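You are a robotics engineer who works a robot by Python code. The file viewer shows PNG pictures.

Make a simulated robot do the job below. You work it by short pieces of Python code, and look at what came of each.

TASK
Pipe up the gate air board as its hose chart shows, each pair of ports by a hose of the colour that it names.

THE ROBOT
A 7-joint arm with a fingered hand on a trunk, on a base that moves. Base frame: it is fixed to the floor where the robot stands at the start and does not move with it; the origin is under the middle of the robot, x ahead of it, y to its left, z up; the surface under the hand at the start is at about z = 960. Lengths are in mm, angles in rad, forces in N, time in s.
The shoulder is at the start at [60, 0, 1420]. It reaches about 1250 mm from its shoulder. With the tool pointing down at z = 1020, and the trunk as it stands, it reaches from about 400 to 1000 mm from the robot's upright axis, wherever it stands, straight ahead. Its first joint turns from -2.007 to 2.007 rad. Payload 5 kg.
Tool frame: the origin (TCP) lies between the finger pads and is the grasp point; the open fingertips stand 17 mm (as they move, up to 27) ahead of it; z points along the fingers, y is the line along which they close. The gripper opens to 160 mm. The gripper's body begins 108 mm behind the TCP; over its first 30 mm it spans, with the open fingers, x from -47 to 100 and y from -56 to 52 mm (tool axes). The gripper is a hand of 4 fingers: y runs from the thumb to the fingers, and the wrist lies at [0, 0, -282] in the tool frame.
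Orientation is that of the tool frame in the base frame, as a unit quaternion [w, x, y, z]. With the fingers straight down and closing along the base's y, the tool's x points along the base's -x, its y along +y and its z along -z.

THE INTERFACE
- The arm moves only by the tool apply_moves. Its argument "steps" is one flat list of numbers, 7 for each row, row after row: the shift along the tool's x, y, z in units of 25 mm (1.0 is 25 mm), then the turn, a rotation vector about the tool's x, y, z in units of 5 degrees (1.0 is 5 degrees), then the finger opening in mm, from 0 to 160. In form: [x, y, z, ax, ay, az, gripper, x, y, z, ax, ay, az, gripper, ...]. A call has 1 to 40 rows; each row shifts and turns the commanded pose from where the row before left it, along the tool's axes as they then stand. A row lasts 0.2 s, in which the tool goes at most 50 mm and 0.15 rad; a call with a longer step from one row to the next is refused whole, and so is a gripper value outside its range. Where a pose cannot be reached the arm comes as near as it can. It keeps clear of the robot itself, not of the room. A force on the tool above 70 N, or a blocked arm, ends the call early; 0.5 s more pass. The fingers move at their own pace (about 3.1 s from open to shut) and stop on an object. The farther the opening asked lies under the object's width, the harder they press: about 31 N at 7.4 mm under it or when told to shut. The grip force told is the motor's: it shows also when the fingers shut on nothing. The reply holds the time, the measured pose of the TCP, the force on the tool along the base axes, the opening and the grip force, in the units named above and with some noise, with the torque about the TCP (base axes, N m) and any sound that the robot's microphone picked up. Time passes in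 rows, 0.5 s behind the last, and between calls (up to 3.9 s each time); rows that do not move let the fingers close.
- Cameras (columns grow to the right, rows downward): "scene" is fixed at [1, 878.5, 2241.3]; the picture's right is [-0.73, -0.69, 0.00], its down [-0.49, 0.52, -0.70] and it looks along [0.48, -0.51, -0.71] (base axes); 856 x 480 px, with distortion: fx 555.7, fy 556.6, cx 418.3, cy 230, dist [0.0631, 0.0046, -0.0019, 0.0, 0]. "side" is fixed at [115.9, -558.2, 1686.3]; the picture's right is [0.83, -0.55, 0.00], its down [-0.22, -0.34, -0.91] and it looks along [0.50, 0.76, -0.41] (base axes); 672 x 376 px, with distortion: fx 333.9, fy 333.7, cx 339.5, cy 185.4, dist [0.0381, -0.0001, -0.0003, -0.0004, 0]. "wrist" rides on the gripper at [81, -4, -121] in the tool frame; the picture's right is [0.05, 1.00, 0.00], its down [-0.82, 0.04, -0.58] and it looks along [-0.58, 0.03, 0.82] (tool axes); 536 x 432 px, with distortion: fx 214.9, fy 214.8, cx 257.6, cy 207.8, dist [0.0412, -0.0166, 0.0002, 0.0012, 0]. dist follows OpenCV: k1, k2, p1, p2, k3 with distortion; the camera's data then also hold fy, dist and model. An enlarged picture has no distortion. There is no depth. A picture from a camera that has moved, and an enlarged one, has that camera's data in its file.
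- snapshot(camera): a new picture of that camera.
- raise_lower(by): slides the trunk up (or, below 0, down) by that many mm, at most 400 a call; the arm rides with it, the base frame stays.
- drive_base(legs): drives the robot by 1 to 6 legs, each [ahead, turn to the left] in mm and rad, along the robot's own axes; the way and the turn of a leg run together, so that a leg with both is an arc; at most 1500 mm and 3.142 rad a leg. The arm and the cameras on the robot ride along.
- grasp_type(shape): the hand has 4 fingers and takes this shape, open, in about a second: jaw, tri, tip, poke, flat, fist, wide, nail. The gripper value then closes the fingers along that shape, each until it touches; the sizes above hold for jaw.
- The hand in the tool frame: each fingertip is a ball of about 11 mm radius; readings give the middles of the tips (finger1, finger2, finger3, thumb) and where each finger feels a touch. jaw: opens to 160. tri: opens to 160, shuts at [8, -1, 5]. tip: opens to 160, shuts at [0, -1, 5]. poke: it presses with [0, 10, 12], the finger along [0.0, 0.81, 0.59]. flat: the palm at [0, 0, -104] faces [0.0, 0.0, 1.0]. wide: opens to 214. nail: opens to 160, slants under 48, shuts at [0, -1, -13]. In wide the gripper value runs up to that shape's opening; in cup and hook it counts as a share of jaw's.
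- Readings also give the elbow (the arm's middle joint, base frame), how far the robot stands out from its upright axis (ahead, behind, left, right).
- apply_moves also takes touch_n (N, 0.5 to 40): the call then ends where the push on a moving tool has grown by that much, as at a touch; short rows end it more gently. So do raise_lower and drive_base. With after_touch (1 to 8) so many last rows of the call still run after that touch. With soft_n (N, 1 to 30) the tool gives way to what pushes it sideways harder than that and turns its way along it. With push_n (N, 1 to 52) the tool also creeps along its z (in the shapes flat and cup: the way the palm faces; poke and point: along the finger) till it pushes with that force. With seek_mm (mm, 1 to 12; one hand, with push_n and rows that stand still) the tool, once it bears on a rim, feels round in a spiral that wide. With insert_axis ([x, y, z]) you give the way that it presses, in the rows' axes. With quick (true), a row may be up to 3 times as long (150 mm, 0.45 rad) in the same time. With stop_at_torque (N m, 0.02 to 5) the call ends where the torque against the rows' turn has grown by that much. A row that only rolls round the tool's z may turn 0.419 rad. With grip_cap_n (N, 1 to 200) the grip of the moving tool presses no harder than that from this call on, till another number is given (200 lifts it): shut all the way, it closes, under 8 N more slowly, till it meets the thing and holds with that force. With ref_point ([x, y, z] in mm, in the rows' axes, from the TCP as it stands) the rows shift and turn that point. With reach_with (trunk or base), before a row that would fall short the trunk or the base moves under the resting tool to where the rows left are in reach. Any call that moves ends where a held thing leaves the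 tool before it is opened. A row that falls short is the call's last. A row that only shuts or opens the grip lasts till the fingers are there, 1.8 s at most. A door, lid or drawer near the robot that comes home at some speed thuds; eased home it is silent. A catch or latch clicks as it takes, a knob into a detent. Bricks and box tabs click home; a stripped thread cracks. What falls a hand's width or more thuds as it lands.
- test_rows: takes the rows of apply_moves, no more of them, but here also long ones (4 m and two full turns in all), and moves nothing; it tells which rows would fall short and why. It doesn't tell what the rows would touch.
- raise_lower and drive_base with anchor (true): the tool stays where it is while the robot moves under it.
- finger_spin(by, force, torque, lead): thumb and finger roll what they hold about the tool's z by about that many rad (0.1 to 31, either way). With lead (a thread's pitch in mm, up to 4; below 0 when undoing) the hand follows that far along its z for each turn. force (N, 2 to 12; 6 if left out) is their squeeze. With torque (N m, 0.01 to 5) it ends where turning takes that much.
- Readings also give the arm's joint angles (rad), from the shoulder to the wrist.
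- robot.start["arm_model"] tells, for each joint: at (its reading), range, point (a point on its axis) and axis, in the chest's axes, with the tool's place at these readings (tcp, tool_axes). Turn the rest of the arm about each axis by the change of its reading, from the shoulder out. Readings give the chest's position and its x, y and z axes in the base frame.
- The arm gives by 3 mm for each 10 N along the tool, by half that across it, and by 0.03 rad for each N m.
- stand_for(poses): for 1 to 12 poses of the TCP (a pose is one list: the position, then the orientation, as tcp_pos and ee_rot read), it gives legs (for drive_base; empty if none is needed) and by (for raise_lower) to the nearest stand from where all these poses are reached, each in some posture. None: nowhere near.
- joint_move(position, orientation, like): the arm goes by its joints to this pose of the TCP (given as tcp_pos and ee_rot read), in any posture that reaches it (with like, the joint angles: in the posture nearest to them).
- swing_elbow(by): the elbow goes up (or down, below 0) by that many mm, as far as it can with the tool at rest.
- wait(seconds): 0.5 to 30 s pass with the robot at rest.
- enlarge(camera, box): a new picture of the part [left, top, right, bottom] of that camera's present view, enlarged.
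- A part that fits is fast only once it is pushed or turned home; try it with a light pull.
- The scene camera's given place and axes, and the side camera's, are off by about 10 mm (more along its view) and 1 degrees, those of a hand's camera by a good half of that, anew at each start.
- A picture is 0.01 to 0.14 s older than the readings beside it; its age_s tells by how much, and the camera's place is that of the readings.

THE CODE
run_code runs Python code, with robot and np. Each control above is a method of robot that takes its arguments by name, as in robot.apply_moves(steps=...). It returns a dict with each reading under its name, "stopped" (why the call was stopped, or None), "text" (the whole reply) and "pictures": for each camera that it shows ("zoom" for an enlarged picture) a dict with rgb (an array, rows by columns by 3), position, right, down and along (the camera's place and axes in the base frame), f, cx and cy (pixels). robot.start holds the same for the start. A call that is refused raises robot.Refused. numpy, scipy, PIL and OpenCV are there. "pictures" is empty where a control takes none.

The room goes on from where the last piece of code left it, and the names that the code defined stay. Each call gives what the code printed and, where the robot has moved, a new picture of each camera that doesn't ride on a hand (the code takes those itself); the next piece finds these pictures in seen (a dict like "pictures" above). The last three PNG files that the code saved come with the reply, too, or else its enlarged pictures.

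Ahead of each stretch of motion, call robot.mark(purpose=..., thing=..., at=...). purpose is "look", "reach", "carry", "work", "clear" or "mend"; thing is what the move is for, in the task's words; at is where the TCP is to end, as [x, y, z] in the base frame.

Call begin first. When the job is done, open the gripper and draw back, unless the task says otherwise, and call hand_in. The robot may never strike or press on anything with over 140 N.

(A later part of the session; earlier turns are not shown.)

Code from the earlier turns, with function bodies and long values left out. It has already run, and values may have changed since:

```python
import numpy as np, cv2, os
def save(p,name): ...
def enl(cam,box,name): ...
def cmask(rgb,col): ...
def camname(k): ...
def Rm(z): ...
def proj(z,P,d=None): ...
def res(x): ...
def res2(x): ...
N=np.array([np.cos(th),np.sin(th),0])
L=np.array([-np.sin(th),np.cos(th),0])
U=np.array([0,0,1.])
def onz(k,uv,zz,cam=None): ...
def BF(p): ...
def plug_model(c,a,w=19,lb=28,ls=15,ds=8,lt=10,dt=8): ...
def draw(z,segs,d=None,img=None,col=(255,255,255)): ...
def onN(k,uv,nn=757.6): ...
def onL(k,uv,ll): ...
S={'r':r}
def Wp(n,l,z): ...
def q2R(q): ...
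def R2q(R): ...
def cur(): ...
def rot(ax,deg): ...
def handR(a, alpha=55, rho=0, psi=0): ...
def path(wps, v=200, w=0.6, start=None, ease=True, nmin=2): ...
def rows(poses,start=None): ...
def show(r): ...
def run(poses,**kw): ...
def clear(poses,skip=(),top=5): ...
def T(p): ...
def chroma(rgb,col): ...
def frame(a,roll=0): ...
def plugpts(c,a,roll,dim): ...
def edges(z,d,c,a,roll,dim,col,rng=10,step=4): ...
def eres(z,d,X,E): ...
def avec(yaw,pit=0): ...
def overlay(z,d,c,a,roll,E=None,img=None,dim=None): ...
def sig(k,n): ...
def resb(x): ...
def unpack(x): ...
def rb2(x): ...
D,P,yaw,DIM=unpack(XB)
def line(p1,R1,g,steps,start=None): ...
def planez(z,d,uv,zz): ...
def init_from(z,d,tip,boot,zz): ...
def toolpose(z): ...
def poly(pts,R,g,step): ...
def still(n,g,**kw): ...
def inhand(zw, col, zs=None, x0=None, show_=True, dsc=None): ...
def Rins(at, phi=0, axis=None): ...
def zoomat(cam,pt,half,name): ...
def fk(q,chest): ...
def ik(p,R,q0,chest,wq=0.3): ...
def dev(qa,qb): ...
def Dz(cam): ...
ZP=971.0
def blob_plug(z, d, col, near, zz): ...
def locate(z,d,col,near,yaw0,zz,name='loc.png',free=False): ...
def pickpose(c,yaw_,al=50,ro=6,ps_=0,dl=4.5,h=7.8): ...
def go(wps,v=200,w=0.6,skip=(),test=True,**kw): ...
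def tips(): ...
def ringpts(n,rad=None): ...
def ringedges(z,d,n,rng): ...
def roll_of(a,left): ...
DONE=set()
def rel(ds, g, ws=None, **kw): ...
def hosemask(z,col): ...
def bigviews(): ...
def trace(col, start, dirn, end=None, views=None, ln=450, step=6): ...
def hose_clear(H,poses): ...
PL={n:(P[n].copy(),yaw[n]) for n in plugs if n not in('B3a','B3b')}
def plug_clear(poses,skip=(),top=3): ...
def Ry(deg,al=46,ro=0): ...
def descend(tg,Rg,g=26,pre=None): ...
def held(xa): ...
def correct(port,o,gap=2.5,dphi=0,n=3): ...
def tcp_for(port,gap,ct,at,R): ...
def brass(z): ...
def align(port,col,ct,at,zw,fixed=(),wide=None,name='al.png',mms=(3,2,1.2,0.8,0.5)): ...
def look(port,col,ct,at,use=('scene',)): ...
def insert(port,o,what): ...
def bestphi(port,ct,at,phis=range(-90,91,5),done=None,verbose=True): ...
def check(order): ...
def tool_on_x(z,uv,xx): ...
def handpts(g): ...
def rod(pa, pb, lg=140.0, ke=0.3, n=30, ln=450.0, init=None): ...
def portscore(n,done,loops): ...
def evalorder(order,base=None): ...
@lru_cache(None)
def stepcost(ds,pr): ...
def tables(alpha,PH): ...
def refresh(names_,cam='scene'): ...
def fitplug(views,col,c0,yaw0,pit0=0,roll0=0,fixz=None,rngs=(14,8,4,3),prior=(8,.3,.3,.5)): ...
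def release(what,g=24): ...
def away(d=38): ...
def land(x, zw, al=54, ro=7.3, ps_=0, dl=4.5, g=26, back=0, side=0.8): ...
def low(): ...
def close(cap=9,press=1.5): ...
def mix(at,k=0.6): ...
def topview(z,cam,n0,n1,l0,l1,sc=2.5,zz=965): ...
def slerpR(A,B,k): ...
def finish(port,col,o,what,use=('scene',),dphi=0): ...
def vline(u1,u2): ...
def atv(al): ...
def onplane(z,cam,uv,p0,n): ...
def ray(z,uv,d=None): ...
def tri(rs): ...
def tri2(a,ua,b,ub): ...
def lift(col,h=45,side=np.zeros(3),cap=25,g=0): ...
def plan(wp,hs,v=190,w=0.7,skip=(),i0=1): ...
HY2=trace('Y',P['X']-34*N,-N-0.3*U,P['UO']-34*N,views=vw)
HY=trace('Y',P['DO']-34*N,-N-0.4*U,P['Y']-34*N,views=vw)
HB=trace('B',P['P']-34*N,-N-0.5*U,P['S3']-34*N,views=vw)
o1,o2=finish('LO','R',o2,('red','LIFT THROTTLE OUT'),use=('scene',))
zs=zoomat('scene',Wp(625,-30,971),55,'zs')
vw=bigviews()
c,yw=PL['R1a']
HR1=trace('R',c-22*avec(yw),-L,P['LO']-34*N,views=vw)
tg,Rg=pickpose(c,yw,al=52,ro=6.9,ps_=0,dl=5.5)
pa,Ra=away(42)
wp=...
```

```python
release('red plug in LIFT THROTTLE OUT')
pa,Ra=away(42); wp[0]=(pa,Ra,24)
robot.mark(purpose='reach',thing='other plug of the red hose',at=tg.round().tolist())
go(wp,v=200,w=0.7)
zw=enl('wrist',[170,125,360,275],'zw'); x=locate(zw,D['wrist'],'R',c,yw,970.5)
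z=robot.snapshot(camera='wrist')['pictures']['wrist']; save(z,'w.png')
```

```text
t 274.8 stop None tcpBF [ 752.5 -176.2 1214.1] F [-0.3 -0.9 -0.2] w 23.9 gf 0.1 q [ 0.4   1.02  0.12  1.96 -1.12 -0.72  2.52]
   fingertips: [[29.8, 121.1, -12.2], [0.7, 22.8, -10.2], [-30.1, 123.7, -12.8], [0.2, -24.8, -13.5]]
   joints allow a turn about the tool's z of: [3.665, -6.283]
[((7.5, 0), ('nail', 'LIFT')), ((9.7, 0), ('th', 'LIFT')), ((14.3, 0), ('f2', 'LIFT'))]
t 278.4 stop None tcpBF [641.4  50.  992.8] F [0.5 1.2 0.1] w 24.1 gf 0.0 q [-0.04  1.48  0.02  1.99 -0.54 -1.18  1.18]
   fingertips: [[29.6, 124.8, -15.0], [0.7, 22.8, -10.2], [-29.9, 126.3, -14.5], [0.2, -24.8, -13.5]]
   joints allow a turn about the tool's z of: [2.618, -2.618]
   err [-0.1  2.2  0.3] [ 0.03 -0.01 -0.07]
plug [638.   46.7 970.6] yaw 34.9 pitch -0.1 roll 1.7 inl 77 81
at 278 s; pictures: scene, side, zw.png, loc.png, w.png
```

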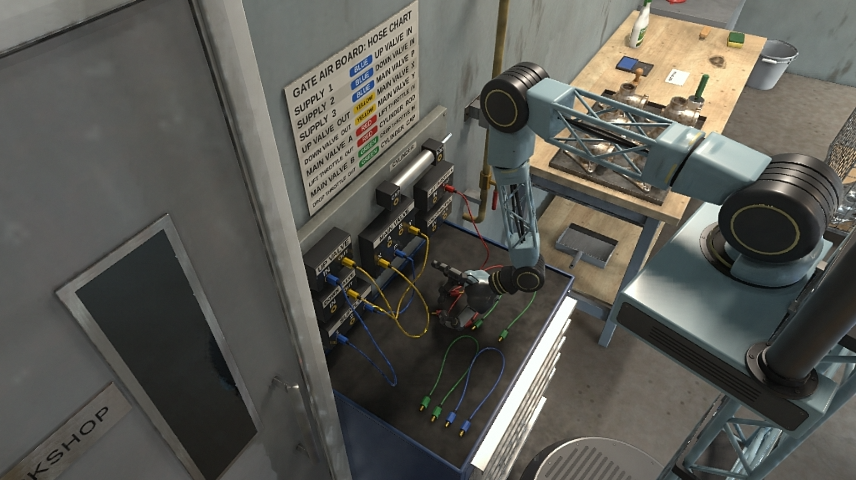

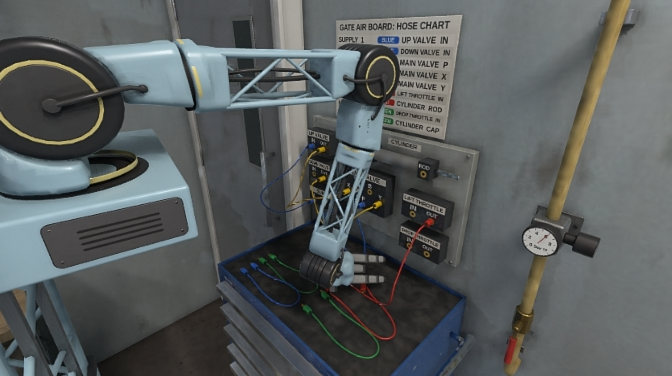

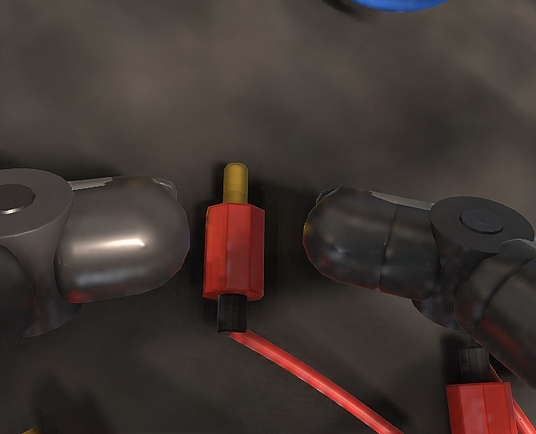

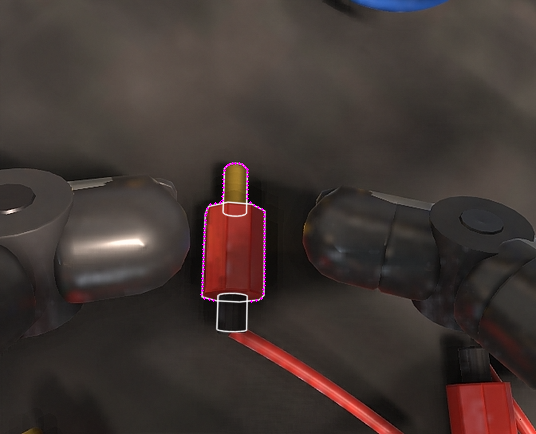

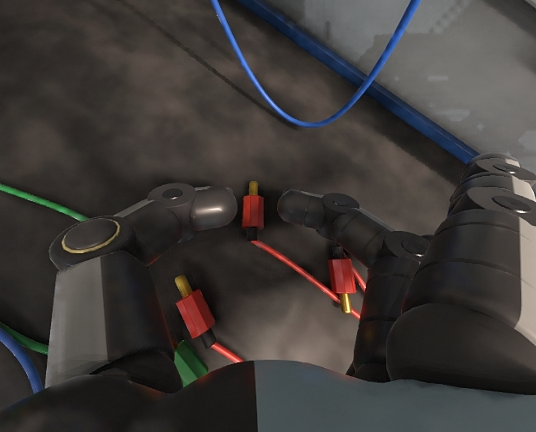

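```python
land(x,zw,al=52,ro=6.9,ps_=0,dl=5.5,side=2.0,g=26)
print(low())
if low()<978:
    close(); del PL['R1a']
    zw=enl('wrist',[170,125,360,275],'zw')
    if 6<S['r']['gripper_width' if 'gripper_width' in S['r'] else [k for k in S['r'] if 'open' in k or 'width' in k][0]]<12:
        robot.mark(purpose='carry',thing='red hose plug to CYLINDER ROD',at=(P['ROD']-30*N).round().tolist())
        ct,at=lift('R',36,-60*N-10*L)
        am=mix(at,0.4); bestphi('ROD',ct,am,phis=range(-60,70,5))
a,b=bigviews(); save(b,'b.png')
```

```text
shift [ 1.7 -1.4  0. ] h 24.0 turn 0.0
t 280.7 stop stopped in row 8: the force on the tool changed by as much as was asked; the commanded pose now lies on the row's line, as far along as the tool got tcpBF [641.5  46.4 968.9] F [0.4 0.2 0.7] w 24.3 gf 0.0 q [-0.04  1.53  0.02  1.94 -0.54 -1.17  1.17]
   fingertips: [[29.6, 124.8, -15.0], [0.7, 22.8, -10.2], [-29.9, 126.3, -14.5], [0.2, -24.8, -13.5]]
   touch: [-, -, [-37.8, 123.7, -9.9], -]
   joints allow a turn about the tool's z of: [2.443, -2.443]
   stopped in row 8: the force on the tool changed by as much as was asked; the commanded pose now lies on the row's line, as far along as the tool got
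tips [[715.5, -48.0, 1016.8], [647.8, 24.2, 978.5], [689.9, -74.9, 970.2], [618.2, 61.4, 974.2]]
976.3805275720699
t 282.9 stop None tcpBF [642.2  44.5 968.2] F [ 0.3 -2.6  5.3] w 9.2 gf 8.8 q [-0.04  1.53  0.02  1.94 -0.53 -1.18  1.16]
   mean force: [0.15, -1.54, 3.85]
   fingertips: [[29.6, 108.7, -2.1], [0.0, 13.5, -11.7], [-30.3, 121.9, -10.9], [-0.3, -18.6, -13.9]]
   touch: [-, [-2.0, 6.2, -6.5], [-36.9, 120.3, -6.5], [-2.5, -10.3, -6.8]]
   joints allow a turn about the tool's z of: [2.443, -2.443]
tips [[715.4, -31.6, 1007.5], [641.8, 29.1, 977.2], [690.0, -72.1, 968.2], [622.0, 54.3, 973.9]]
t 284.4 stop None tcpBF [ 584.1   33.8 1002.1] F [ 0.6  0.4 -0.2] w 6.6 gf 10.9 q [-0.01  1.48  0.    2.11 -0.56 -1.28  1.11]
   fingertips: [[29.8, 102.2, 2.0], [-0.2, 13.3, -10.8], [-29.6, 94.1, 4.9], [0.3, -18.5, -14.2]]
   touch: [-, [-0.9, 5.9, -5.3], -, [-3.4, -9.9, -5.4]]
   joints allow a turn about the tool's z of: [2.793, -2.618]
in hand c [ 1.7 -0.4 -4.2] alpha 50.2 side -2.8 sd [0.1 0.  0.2] [0.1 0.3] off [0. 0. 0.] n 105 0
ROD -50:2f1/LIFT -45:8 -40:15 -35:15 -30:14 -25:12 -20:11 -15:12 -10:13 -5:12 0:11 5:9 10:7 15:5 20:7 25:11 30:15 35:16 40:16 45:18 50:19 55:22 60:24 65:24
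at 285 s; pictures: scene, side, ih.png, b.png
```

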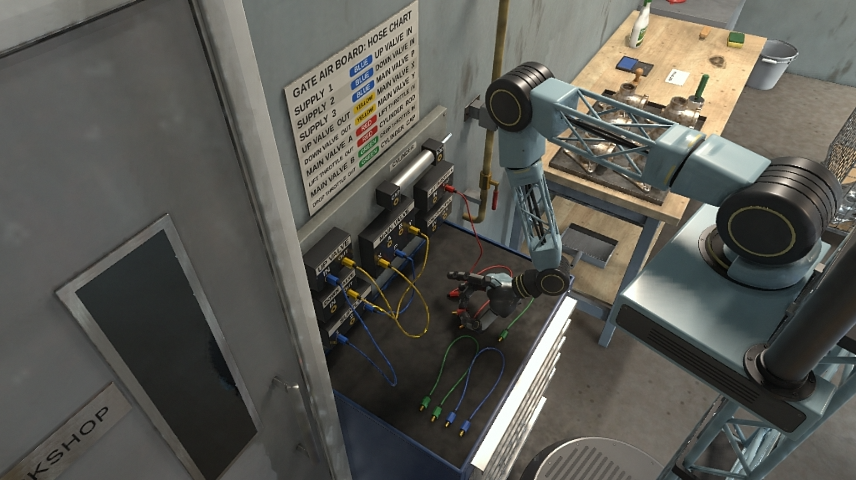

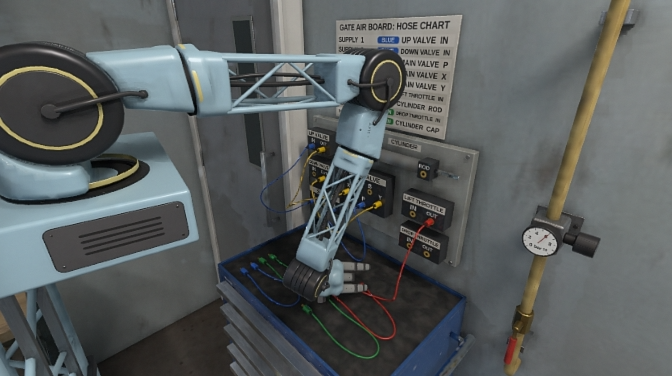

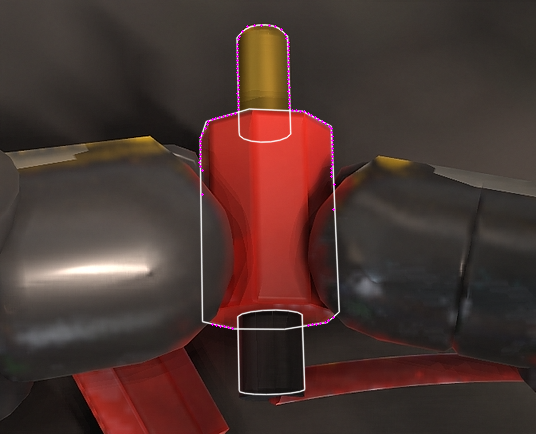

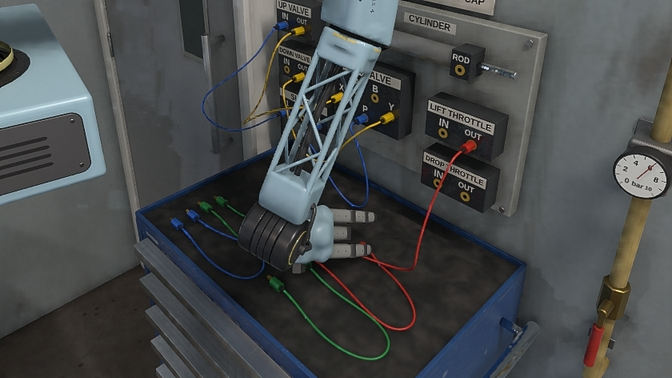

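```python
zd=zoomat('side',Wp(620,-50,975),36,'zd'); z=robot.snapshot(camera='wrist')['pictures']['wrist']; save(z,'w.png')
phi=-33; Ri=Rins(am,phi); pre=tcp_for('ROD',9,ct,am,Ri)-2*L+1*U; p_,R_=cur()
wp=[(Wp(560,10,1120),slerpR(R_,Ri,0.3),0),(Wp(600,-90,1310),slerpR(R_,Ri,0.9),0),(pre-40*N+3*U,Ri,0),(pre,Ri,0)]
ps=plan(wp,dict(Y2=HY2,Y1=HY),v=180,w=0.65)
```

```text
rows 16
Y2 [((164, 3, 23), 'th'), ((173, 0, 17), 'cam')]
Y1 [((121, 2, 66), 'f1'), ((131, 3, 64), 'nail')]
[((36.9, 0), ('f3', 'R2a')), ((48.7, 14), ('f3', 'LO')), ((54.7, 0), ('nail', 'R2b'))]
[((23.3, 14), ('f1', 'CYL')), ((25.6, 14), ('nail', 'CYL')), ((27.6, 14), ('f1', 'LIFT'))]
every row is in reach
at 285 s; pictures: scene, side, zd.png, w.png
```

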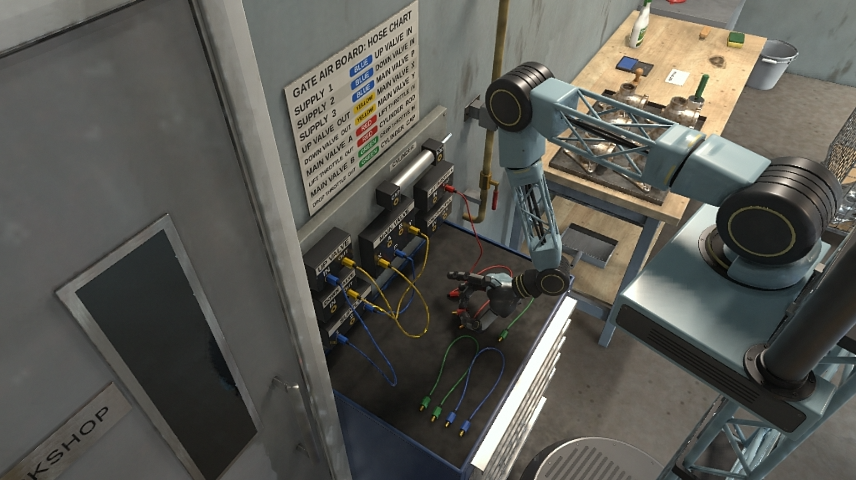

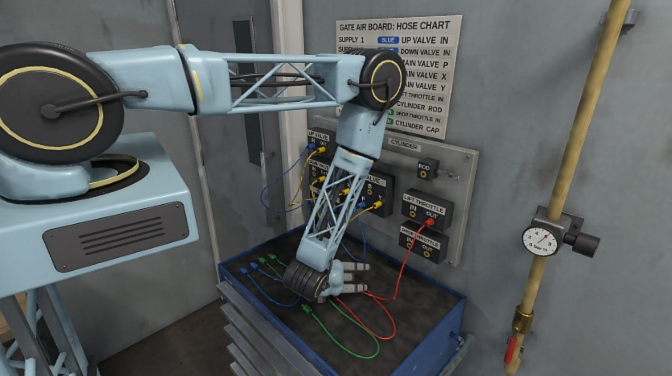

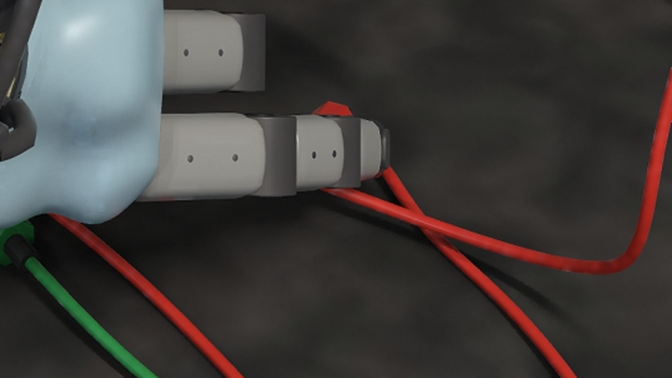

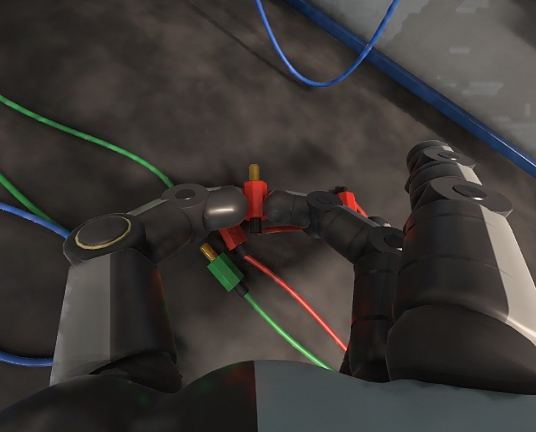

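```python
go(wp,v=180,w=0.65)
o1,o2=look('ROD','R',ct,am,use=('scene',))
a,b=bigviews(); save(a,'a.png')
```

```text
[((23.3, 15), ('f1', 'CYL')), ((25.6, 15), ('nail', 'CYL')), ((26.6, 0), ('f3', 'tray'))]
t 288.3 stop None tcpBF [ 725.3 -135.8 1342.5] F [-0.4  0.2  0.6] w 4.5 gf 11.4 q [ 0.45  0.75  0.23  2.17 -1.06 -0.68  2.46]
   fingertips: [[30.4, 96.9, 4.1], [-0.6, 11.5, -11.6], [-30.2, 92.3, 5.1], [0.5, -17.6, -12.8]]
   touch: [-, [-2.9, 6.1, -2.7], -, [-3.0, -10.3, -1.9]]
   joints allow a turn about the tool's z of: [3.491, -6.283]
   err [-1.4 -1.   0.1] [0.06 0.09 0.44]
tip-port [-11.83  -1.25   0.23] yaw -2.0 pitch 1.9 board off [ 4.2 -3.8 -0.5] [(83, {'ROD': 48}), (0, {'ROD': 48})]
ray shift 2.1 score 55
tip-port [-11.2   -0.19  -1.43] yaw -1.7 pitch 2.1 board off [ 4.  -4.2  0.1] [(84, {'ROD': 48}), (0, {'ROD': 48}), (59, {})]
at 288 s; pictures: scene, side, al.png, a.png
```

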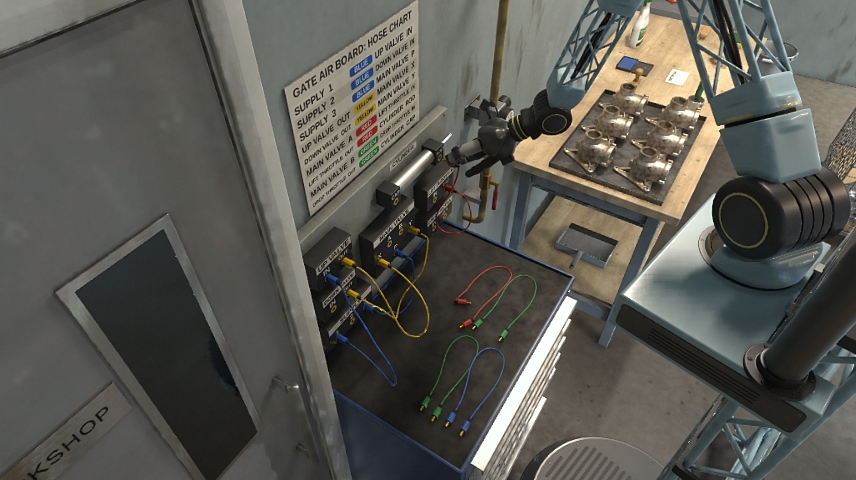

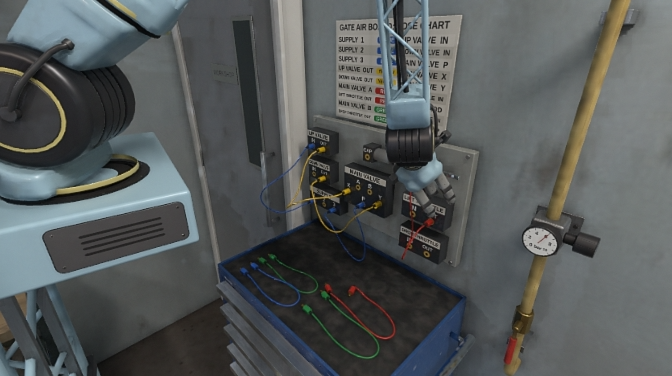

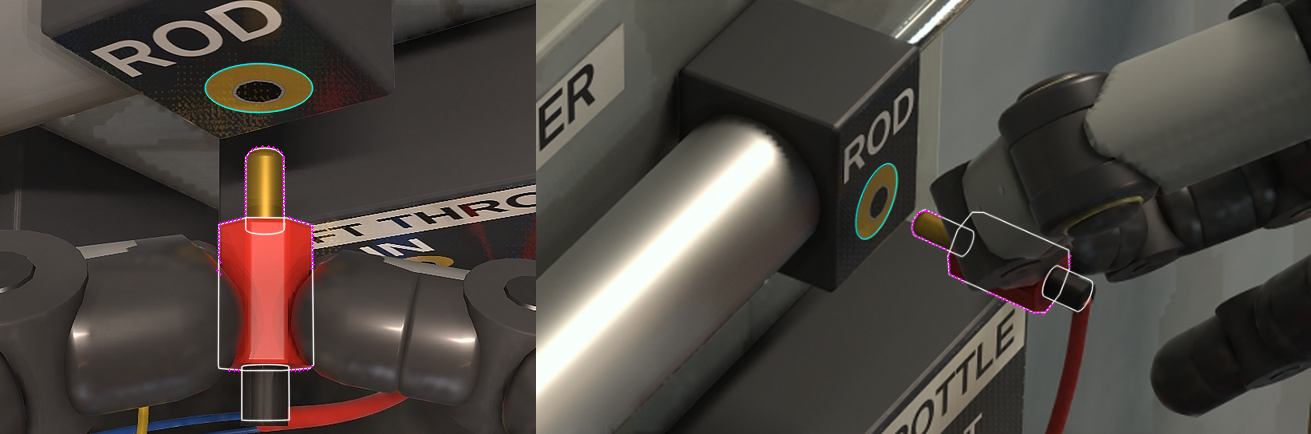

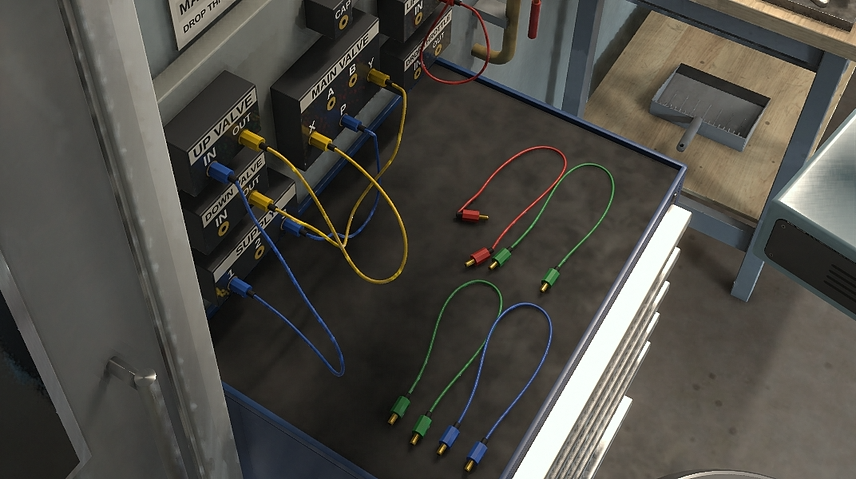

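```python
o1,o2=finish('ROD','R',o2,('red','CYLINDER ROD'),use=('scene',))
print(DONE)
```

```text
held [ 0.9 -0.8 -2.2] alpha 43.7 move [ 8.1 -0.6  2.4] turn 2.7
t 289.4 stop None tcpBF [ 733.3 -134.6 1343.9] F [-0.1  0.5  0.1] w 4.4 gf 11.3 q [ 0.46  0.75  0.25  2.13 -1.17 -0.63  2.57]
   fingertips: [[30.2, 93.8, 5.6], [-0.6, 11.5, -11.6], [-29.6, 93.7, 4.1], [0.5, -17.6, -12.8]]
   touch: [-, [-3.3, 5.6, -2.8], -, [-2.6, -10.0, -3.3]]
   joints allow a turn about the tool's z of: [3.491, -6.283]
tip-port [-3.14  0.29  0.05] yaw -0.1 pitch -0.8 board off [ 4.  -3.5 -0.4] [(79, {'ROD': 44}), (0, {'ROD': 42})]
ray shift 2.8 score 56
tip-port [-2.68  1.03 -1.08] yaw -0.4 pitch 0.3 board off [ 3.7 -4.   0.4] [(76, {'ROD': 44}), (0, {'ROD': 42}), (60, {})]
t 291.3 stop None tcpBF [ 744.5 -136.1 1345.7] F [-3.5  0.5  0.5] w 4.8 gf 24.7 q [ 0.46  0.76  0.26  2.11 -1.19 -0.61  2.59]
   fingertips: [[29.8, 94.6, 4.9], [0.6, 13.1, -10.6], [-29.6, 93.7, 4.1], [0.5, -17.6, -12.8]]
   touch: [-, [-2.3, 5.4, -2.0], -, [-2.1, -9.7, -1.5]]
   joints allow a turn about the tool's z of: [3.491, -6.283]
depth 8.4
t 292.8 stop None tcpBF [ 751.4 -136.3 1345.4] F [-15.8  -0.7  -1. ] w 5.3 gf 25.1 q [ 0.46  0.76  0.26  2.09 -1.2  -0.6   2.61]
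   fingertips: [[29.8, 94.6, 4.9], [0.6, 13.1, -10.6], [-29.6, 93.7, 4.1], [0.5, -18.0, -14.0]]
   touch: [-, [-2.5, 5.4, -2.0], -, [-2.9, -9.6, -2.5]]
   joints allow a turn about the tool's z of: [3.491, -6.283]
   heard: snap
depth 15.4
SNAP ROD
{'UO', 'P', 'Y', 'LO', 'S1', 'X', 'DO', 'UI', 'S3', 'ROD'}
at 293 s; pictures: scene, side, al.png, zw.png
```

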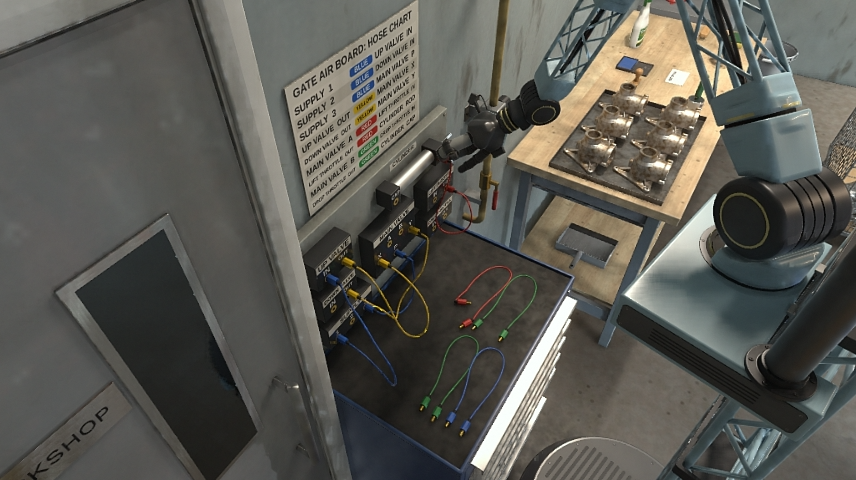

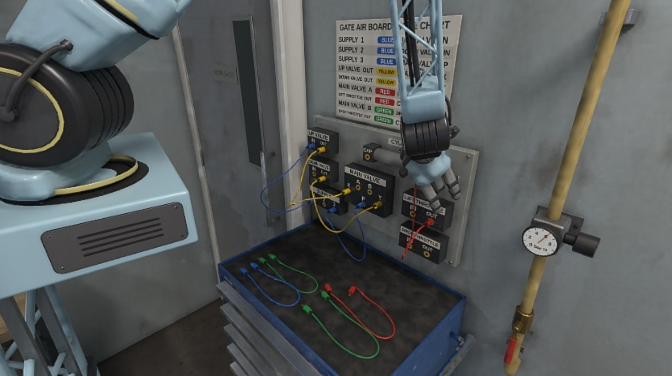

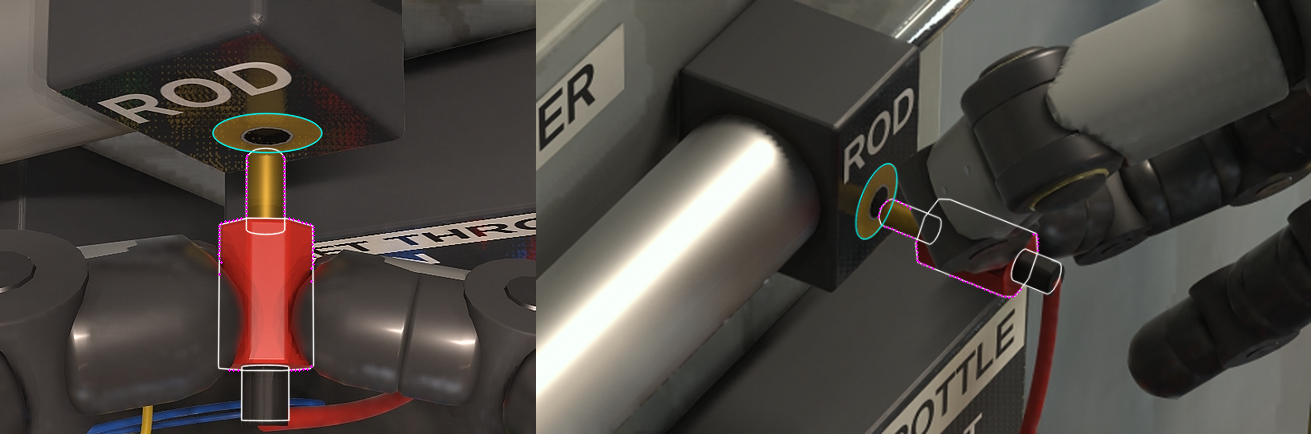

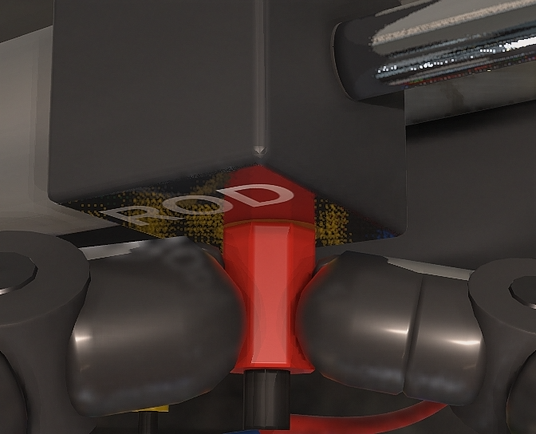

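```python
c0=np.array([0.4,-0.6,-2.7]); a0=np.array([np.cos(np.radians(44)),-0.05,np.sin(np.radians(44))]); a0/=np.linalg.norm(a0)
def win(port,ex,ct=c0,at=a0,thr=3):
    o=bestphi(port,ct,at,phis=range(-120,141,3),done=list(DONE)+ex,verbose=False)
    print(port,ex,' '.join('%d:%.0f'%(a,b) for a,b,c in o if b>thr) or max(o,key=lambda t:t[1]))
for port,ex in [('B',[]),('B',['A']),('A',[]),('A',['B']),('A',['B','CAP']),('B',['CAP']),('TI',[]),('TI',['TO']),('TI',['LI']),('TO',[]),('TO',['TI']),('TO',['TI','LI']),('LI',[]),('LI',['TI']),('LI',['TI','TO']),('CAP',['A','B']),('S2',[]),('S2',['DI'])]: win(port,ex)
vw=bigviews(); save(vw[1],'b.png')
HR1=trace('R',P['LO']-34*N,-N-0.5*U,P['ROD']-34*N,views=vw); print(np.array([BF(h) for h in HR1[::6]]).round().tolist())
PL['R2a']=(Wp(612,-15,971),np.radians(-140)); refresh(['R2a','R2b','G2a','G2b'])
```

```text
B [] -105:4 -102:6 -99:9 -96:11 -93:12 -90:10 -87:8 -84:7 -81:5 -78:4 12:9 15:7 18:6 21:5 24:3 111:6 114:4
B ['A'] -105:4 -102:6 -99:9 -96:11 -93:12 -90:10 -87:8 -84:7 -81:5 -78:4 111:6 114:4
A [] -120:7 -117:9 -114:9 -111:6 81:6 84:10 87:4 102:4
A ['B'] -120:7 -117:9 -114:9 -111:6 81:6 84:10 87:4 102:4
A ['B', 'CAP'] -120:7 -117:9 -114:9 -111:6 84:4 87:4 102:4
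B ['CAP'] -105:4 -102:6 -99:9 -96:11 -93:12 -90:10 -87:8 -84:7 -81:5 -78:4 12:9 15:7 18:6 21:5 24:3
TI [] -111:7 -108:9 -105:8 -102:8 -99:8 -96:9 -93:10 -90:12 -87:13 -84:13 -81:13 -78:14 -75:14 -72:14 -69:14 -66:14 -63:14 -60:14 -57:14 -54:14 -51:14 -48:13 -45:11 -42:7 -39:4
TI ['TO'] -111:7 -108:9 -105:8 -102:8 -99:8 -96:9 -93:10 -90:12 -87:13 -84:13 -81:13 -78:14 -75:14 -72:14 -69:14 -66:14 -63:14 -60:14 -57:14 -54:14 -51:11 -48:8 -45:5
TI ['LI'] -111:7 -108:9 -105:8 -102:8 -99:8 -96:9 -93:10 -90:12 -87:13 -84:13 -81:13 -78:14 -75:13 -72:11 -69:10 -66:9 -63:9 -60:11 -57:13 -54:14 -51:14 -48:13 -45:11 -42:7 -39:4
TO [] -120:14 -117:12 -114:10 -111:9 -108:9 -105:8 -102:8 -99:8 -96:9 -93:10 -90:11 -87:13 -84:13 -81:13 -78:14 -75:13 -72:11 -69:10 -66:9 -63:9 -60:11 -57:13 -54:14 -51:14 -48:14 -45:14 -42:14 -39:14 -36:14 -33:14 -30:14 -27:14 -24:14 -21:14 -18:14 -15:14 -12:14 -9:14 -6:14 -3:14 0:14 3:14 6:14 9:14 12:14 15:14 18:14 21:13 24:10 27:8 30:7 33:6
TO ['TI'] -120:14 -117:12 -114:10 -111:9 -108:9 -105:8 -102:8 -99:8 -96:9 -93:10 -90:11 -87:13 -84:13 -81:13 -78:14 -75:13 -72:11 -69:10 -66:9 -63:9 -60:11 -57:13 -54:14 -51:14 -48:14 -45:14 -42:14 -39:14 -36:14 -33:14 -30:14 -27:14 -24:14 -21:12 -18:9 -15:6 -12:4
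TO ['TI', 'LI'] -120:14 -117:12 -114:10 -111:9 -108:9 -105:8 -102:8 -99:8 -96:9 -93:10 -90:11 -87:13 -84:13 -81:13 -78:14 -75:13 -72:11 -69:10 -66:9 -63:9 -60:11 -57:13 -54:14 -51:14 -48:14 -45:14 -42:14 -39:14 -36:14 -33:14 -30:14 -27:14 -24:14 -21:12 -18:9 -15:6 -12:4
LI [] 36:4 39:3 117:6 120:7 123:4
LI ['TI'] 36:4 39:3 117:6 120:7 123:4
LI ['TI', 'TO'] 36:4 39:3 117:6 120:7 123:4
CAP ['A', 'B'] 21:5 24:9 27:14 30:18 33:21 36:21 39:22 42:22 45:22 48:23 51:21 54:20 57:18 60:17 63:16 66:15 69:15 72:14 75:14 78:14 81:14 84:14 87:14 90:14 93:14 96:14 99:14 102:14 105:14 108:14 111:14 114:14 117:14 120:14 123:14 126:14 129:14 132:14 135:14 138:9
S2 [] -114:10 -111:10 -108:9 -105:9 -102:9 -99:9 -96:10 -93:11 -90:12 -87:13 -84:13 -81:14 -78:14 -75:11 -72:10 -69:9 -66:8 -63:5 -45:4
S2 ['DI'] -114:10 -111:10 -108:9 -105:9 -102:9 -99:9 -96:10 -93:11 -90:12 -87:13 -84:13 -81:14 -78:14 -75:11 -72:10 -69:9 -66:8 -63:5 -45:4
[[723.0, -172.0, 1218.0], [690.0, -168.0, 1205.0], [669.0, -163.0, 1178.0], [665.0, -151.0, 1144.0], [683.0, -138.0, 1117.0], [713.0, -122.0, 1108.0], [746.0, -116.0, 1119.0], [754.0, -115.0, 1153.0], [749.0, -120.0, 1188.0], [740.0, -124.0, 1223.0], [733.0, -129.0, 1258.0], [729.0, -132.0, 1293.0], [723.0, -133.0, 1329.0]]
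R2a plug [605.6 -18.6 971. ] yaw -156.6 pitch 0.4 roll 3.5 inl 89 94
R2b plug [558.5  37.3 971. ] yaw 66.4 pitch 0.0 roll -2.8 inl 95 96
G2a plug [532.5  22.7 971. ] yaw 78.8 pitch -0.2 roll -8.9 inl 83 91
G2b plug [457.9  17.1 971. ] yaw 87.9 pitch 0.1 roll -3.8 inl 87 92
at 293 s; pictures: b.png, tr.png
```

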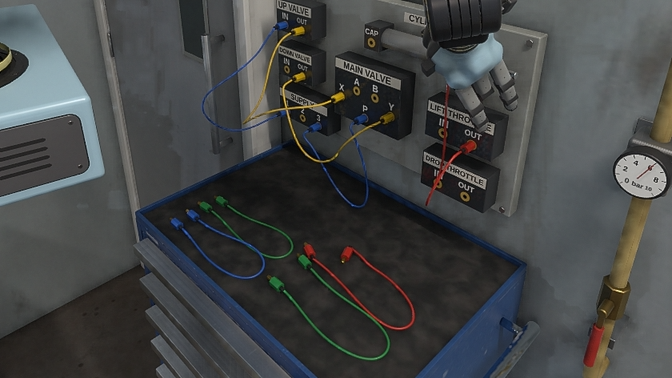

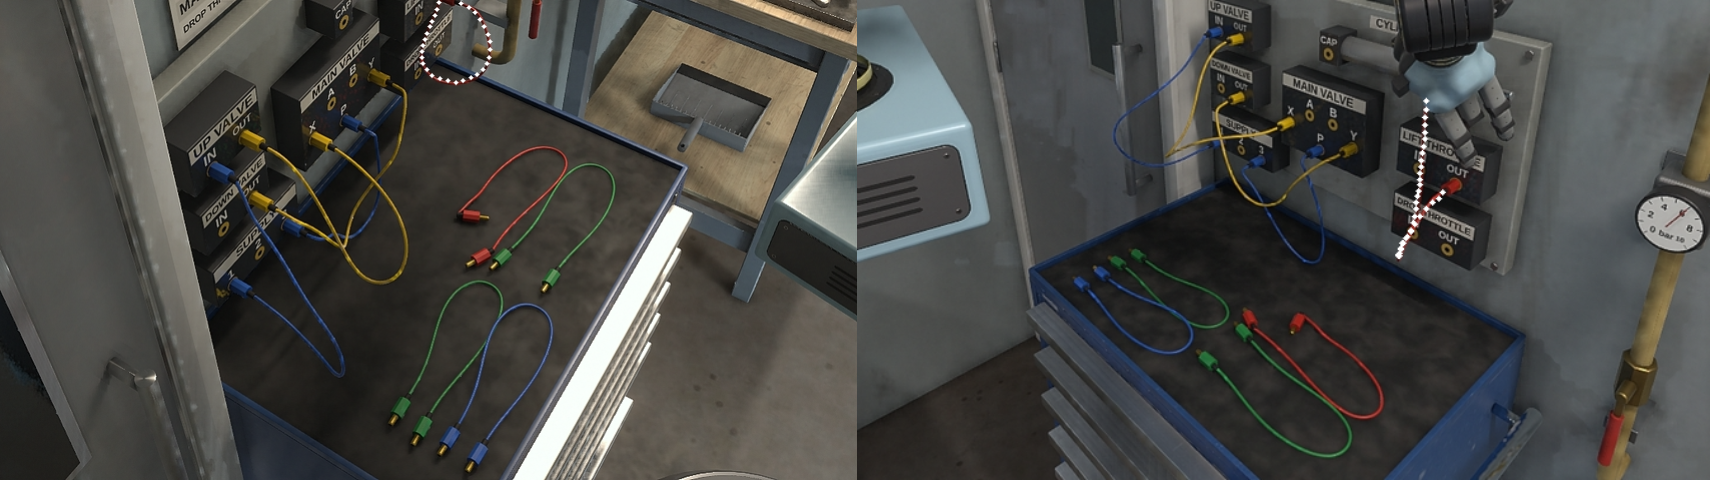

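```python
c,yw=PL['G2b']
for ps_ in (0,10,18,24):
    tg,Rg=pickpose(c,yw,al=52,ro=6.9,ps_=ps_,dl=5.5); ps=[(tg,Rg,26)]
    print(ps_,plug_clear(ps,skip=('G2b',),top=3),BF(tg+Rg@np.array([-30,125,-15]))); clear(ps,top=6)
tg,Rg=pickpose(c,yw,al=52,ro=6.9,ps_=18,dl=5.5); pa,Ra=away(42)
wp=[(pa,Ra,24),(Wp(610,-115,1335),slerpR(Ra,Rg,0.2),24),(Wp(505,-20,1160),slerpR(Ra,Rg,0.8),26),(tg+60*U,Rg,26),(tg+24*U,Rg,26)]
ps=plan(wp,dict(R1=HR1[:-5],Y2=HY2,Y1=HY,B3=HB),skip=('ROD',))
```

```text
0 [((-3.3, 0), ('f3', 'R2a')), ((11.7, 0), ('f2', 'G2a')), ((35.0, 0), ('f2', 'R2b'))] [585.5 -13.6 969.2]
[((-0.8, 0), ('f3', 'tray')), ((0.5, 0), ('nail', 'tray')), ((0.7, 0), ('th', 'rimF')), ((0.9, 0), ('th', 'tray')), ((8.4, 0), ('f2', 'tray')), ((30.5, 0), ('palm', 'rimF'))]
10 [((-4.1, 0), ('f3', 'R2a')), ((15.0, 0), ('f2', 'G2a')), ((37.7, 0), ('f1', 'R2a'))] [579.2 -35.4 969.2]
[((-0.8, 0), ('f3', 'tray')), ((-0.8, 0), ('th', 'rimF')), ((0.5, 0), ('nail', 'tray')), ((0.9, 0), ('th', 'tray')), ((8.4, 0), ('f2', 'tray')), ((20.7, 0), ('palm', 'rimF'))]
18 [((14.0, 0), ('f3', 'R2a')), ((18.8, 0), ('f2', 'G2a')), ((33.8, 0), ('f1', 'R2a'))] [571.5 -51.9 969.2]
[((-1.0, 0), ('th', 'rimF')), ((-0.8, 0), ('f3', 'tray')), ((0.5, 0), ('nail', 'tray')), ((0.9, 0), ('th', 'tray')), ((8.4, 0), ('f2', 'tray')), ((17.8, 0), ('palm', 'rimF'))]
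24 [((22.4, 0), ('f2', 'G2a')), ((27.6, 0), ('f3', 'R2a')), ((35.1, 0), ('f1', 'R2a'))] [564.2 -63.4 969.2]
[((-0.8, 0), ('f3', 'tray')), ((-0.5, 0), ('th', 'rimF')), ((0.5, 0), ('nail', 'tray')), ((0.9, 0), ('th', 'tray')), ((8.4, 0), ('f2', 'tray')), ((17.8, 0), ('palm', 'rimF'))]
rows 18
R1 [((46, 0, 70), 'nail'), ((50, 0, 70), 'f2')]
Y2 [((208, 13, 11), 'f1'), ((230, 10, 21), 'nail')]
Y1 [((118, 12, 66), 'f1'), ((165, 11, 66), 'f3')]
B3 [((146, 13, 13), 'f1'), ((170, 14, 27), 'f3')]
[((12.2, 16), ('nail', 'G2b')), ((18.5, 16), ('th', 'G2b')), ((23.5, 16), ('f2', 'G2b'))]
[((20.5, 16), ('th', 'rimF')), ((23.2, 16), ('f3', 'tray')), ((24.5, 16), ('nail', 'tray'))]
every row is in reach
at 293 s; pictures: scene, side
```

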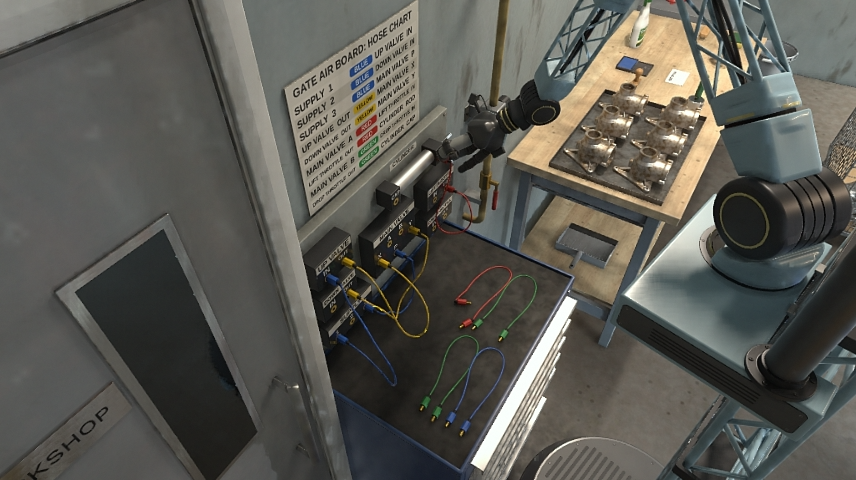

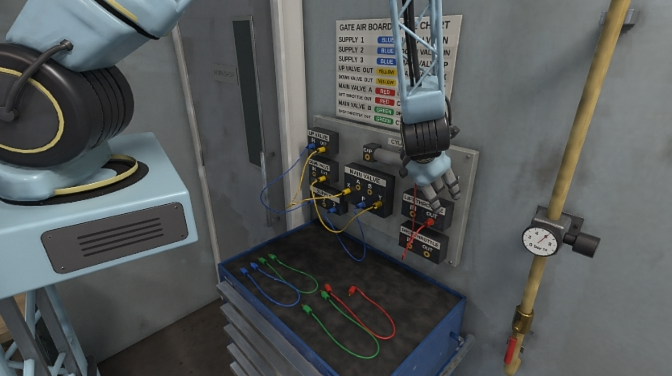

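```python
tg,Rg=pickpose(c,yw,al=48,ro=6.2,ps_=18,dl=5.5); clear([(tg,Rg,25)],top=5)
release('red plug in CYLINDER ROD')
pa,Ra=away(42)
robot.mark(purpose='reach',thing='green hose plug',at=tg.round().tolist())
wp=[(pa,Ra,24),(Wp(610,-115,1335),slerpR(Ra,Rg,0.2),24),(Wp(505,-20,1160),slerpR(Ra,Rg,0.8),25),(tg+60*U,Rg,25),(tg+24*U,Rg,25)]
go(wp,v=200,w=0.7)
zw=enl('wrist',[170,125,360,275],'zw'); x=locate(zw,D['wrist'],'G',c,yw,970.5)
a,b=bigviews(); save(b,'b.png')
```

```text
[((-0.9, 0), ('f3', 'tray')), ((0.5, 0), ('nail', 'tray')), ((1.2, 0), ('th', 'rimF')), ((1.8, 0), ('th', 'tray')), ((7.9, 0), ('f2', 'tray'))]
t 294.9 stop None tcpBF [ 751.2 -134.9 1345.6] F [-0.  -0.7  0.2] w 24.1 gf 0.0 q [ 0.46  0.76  0.26  2.1  -1.19 -0.6   2.6 ]
   fingertips: [[29.4, 122.3, -12.3], [-0.5, 23.0, -12.3], [-30.3, 124.6, -14.1], [-0.1, -25.0, -13.7]]
   joints allow a turn about the tool's z of: [3.491, -6.283]
[((9.3, 0), ('nail', 'CYL')), ((12.6, 0), ('th', 'CYL')), ((13.7, 0), ('f2', 'CYL'))]
t 298.9 stop None tcpBF [460.5  20.2 991.6] F [ 0.  -0.3 -0.1] w 24.0 gf 0.0 q [ 0.31  1.48  0.03  2.09 -1.25 -0.88  0.86]
   fingertips: [[29.9, 125.5, -14.6], [-0.5, 23.0, -12.3], [-30.2, 124.7, -15.1], [-0.1, -24.9, -13.0]]
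   joints allow a turn about the tool's z of: [5.236, -4.363]
   err [-3.1  1.  -0.2] [ 0.31 -0.07  0.28]
plug [458.6  17.2 970.6] yaw 87.8 pitch -0.1 roll -0.2 inl 83 84
at 299 s; pictures: scene, side, zw.png, loc.png, b.png
```

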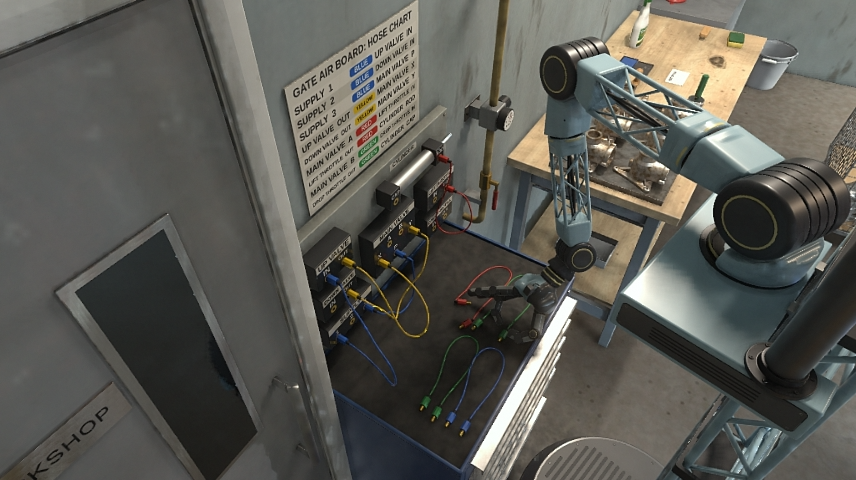

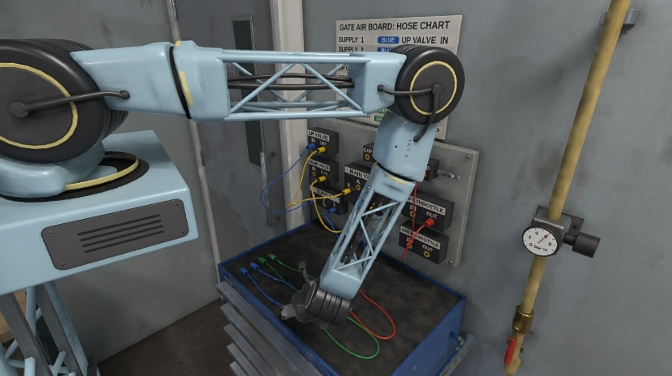

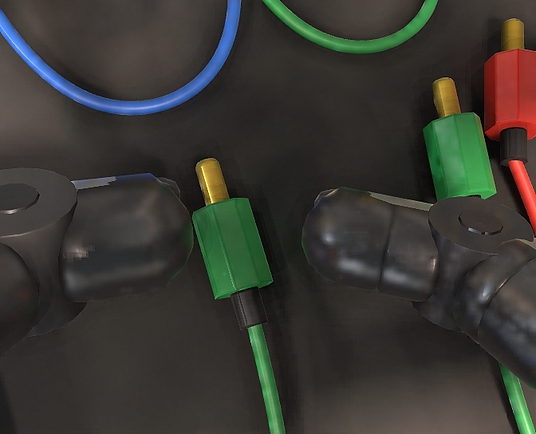

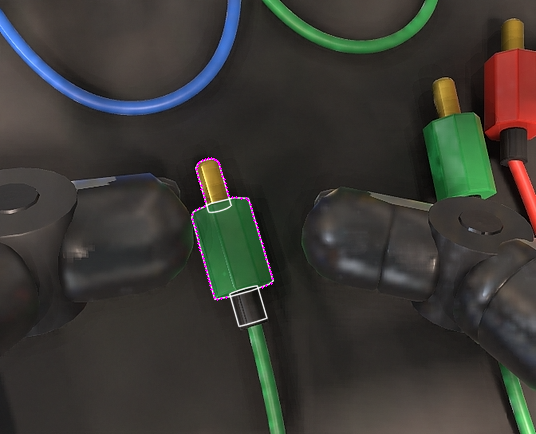

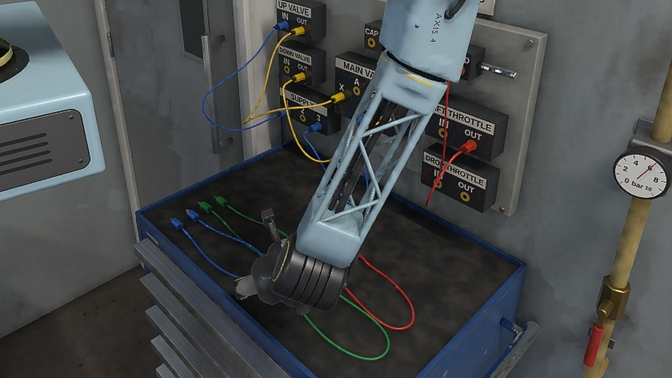

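```python
WK=[k for k in S['r'] if 'open' in k or 'width' in k][0]; print(WK)
def gripped(): return 5<S['r'][WK]<12
land(x,zw,al=48,ro=6.2,ps_=18,dl=5.5,side=2.3,g=25)
print(low())
if low()<978:
    close(); zw=enl('wrist',[170,125,360,275],'zw')
    if gripped():
        del PL['G2b']
        robot.mark(purpose='carry',thing='green hose plug to MAIN VALVE B',at=(P['B']-30*N).round().tolist())
        ct,at=lift('G',60,25*N)
        am=mix(at,0.4); bestphi('B',ct,am,phis=list(range(6,28,2))+list(range(-96,-74,3)))
```

```text
width
shift [ 2.5 -0.7  0. ] h 24.1 turn 0.0
t 301.3 stop stopped in row 9: the force on the tool changed by as much as was asked; the commanded pose now lies on the row's line, as far along as the tool got tcpBF [464.9  19.5 967.6] F [0.8 0.5 1.3] w 23.9 gf 0.1 q [ 0.31  1.52  0.03  2.04 -1.25 -0.87  0.86]
   fingertips: [[29.9, 125.5, -14.6], [-0.5, 23.0, -12.3], [-30.2, 124.7, -15.1], [0.2, -25.4, -13.7]]
   touch: [-, -, [-37.5, 123.8, -8.6], -]
   joints allow a turn about the tool's z of: [5.236, -4.363]
   stopped in row 9: the force on the tool changed by as much as was asked; the commanded pose now lies on the row's line, as far along as the tool got
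tips [[581.8, -13.3, 1013.7], [482.3, 3.1, 978.0], [571.9, -52.9, 969.6], [436.8, 19.0, 974.0]]
975.9972926507953
t 303.5 stop None tcpBF [465.3  17.9 966.2] F [ 0.6 -1.   5.2] w 9.0 gf 9.4 q [ 0.31  1.52  0.03  2.04 -1.24 -0.88  0.84]
   mean force: [0.78, -0.31, 5.37]
   fingertips: [[30.1, 102.0, 2.1], [-0.5, 13.1, -12.3], [-29.6, 120.8, -13.5], [0.8, -18.5, -14.0]]
   touch: [-, [-3.1, 6.0, -9.3], [-36.8, 119.8, -6.1], [-1.7, -9.8, -5.9]]
   joints allow a turn about the tool's z of: [5.236, -4.363]
tips [[565.3, 4.7, 1000.0], [473.3, 4.9, 975.7], [569.2, -51.7, 968.9], [443.5, 15.3, 973.7]]
t 305.0 stop None tcpBF [ 491.2   17.6 1025.4] F [-0.3 -0.1  0.4] w 5.5 gf 10.9 q [ 0.3   1.39  0.05  2.11 -1.28 -0.84  0.93]
   fingertips: [[29.5, 93.9, 3.4], [-0.6, 13.0, -11.4], [-30.0, 98.4, 1.7], [-0.2, -18.3, -13.4]]
   touch: [-, [-1.9, 5.7, -5.2], -, [-2.1, -10.3, -4.2]]
   joints allow a turn about the tool's z of: [5.236, -4.538]
in hand c [-0.2 -0.5 -3.4] alpha 45.5 side -4.7 sd [0.1 0.1 0.2] [0.1 0.5] off [0. 0. 0.] n 106 0
B 8:0f1/LIFT 10:4 12:9 14:8 16:7 18:6 20:6 22:5 24:3f1/MAIN 26:2f1/MAIN -96:11 -93:11 -90:10 -87:8 -84:6 -81:5 -78:3f1/MAIN -75:2f1/MAIN
at 305 s; pictures: scene, side, ih.png
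```

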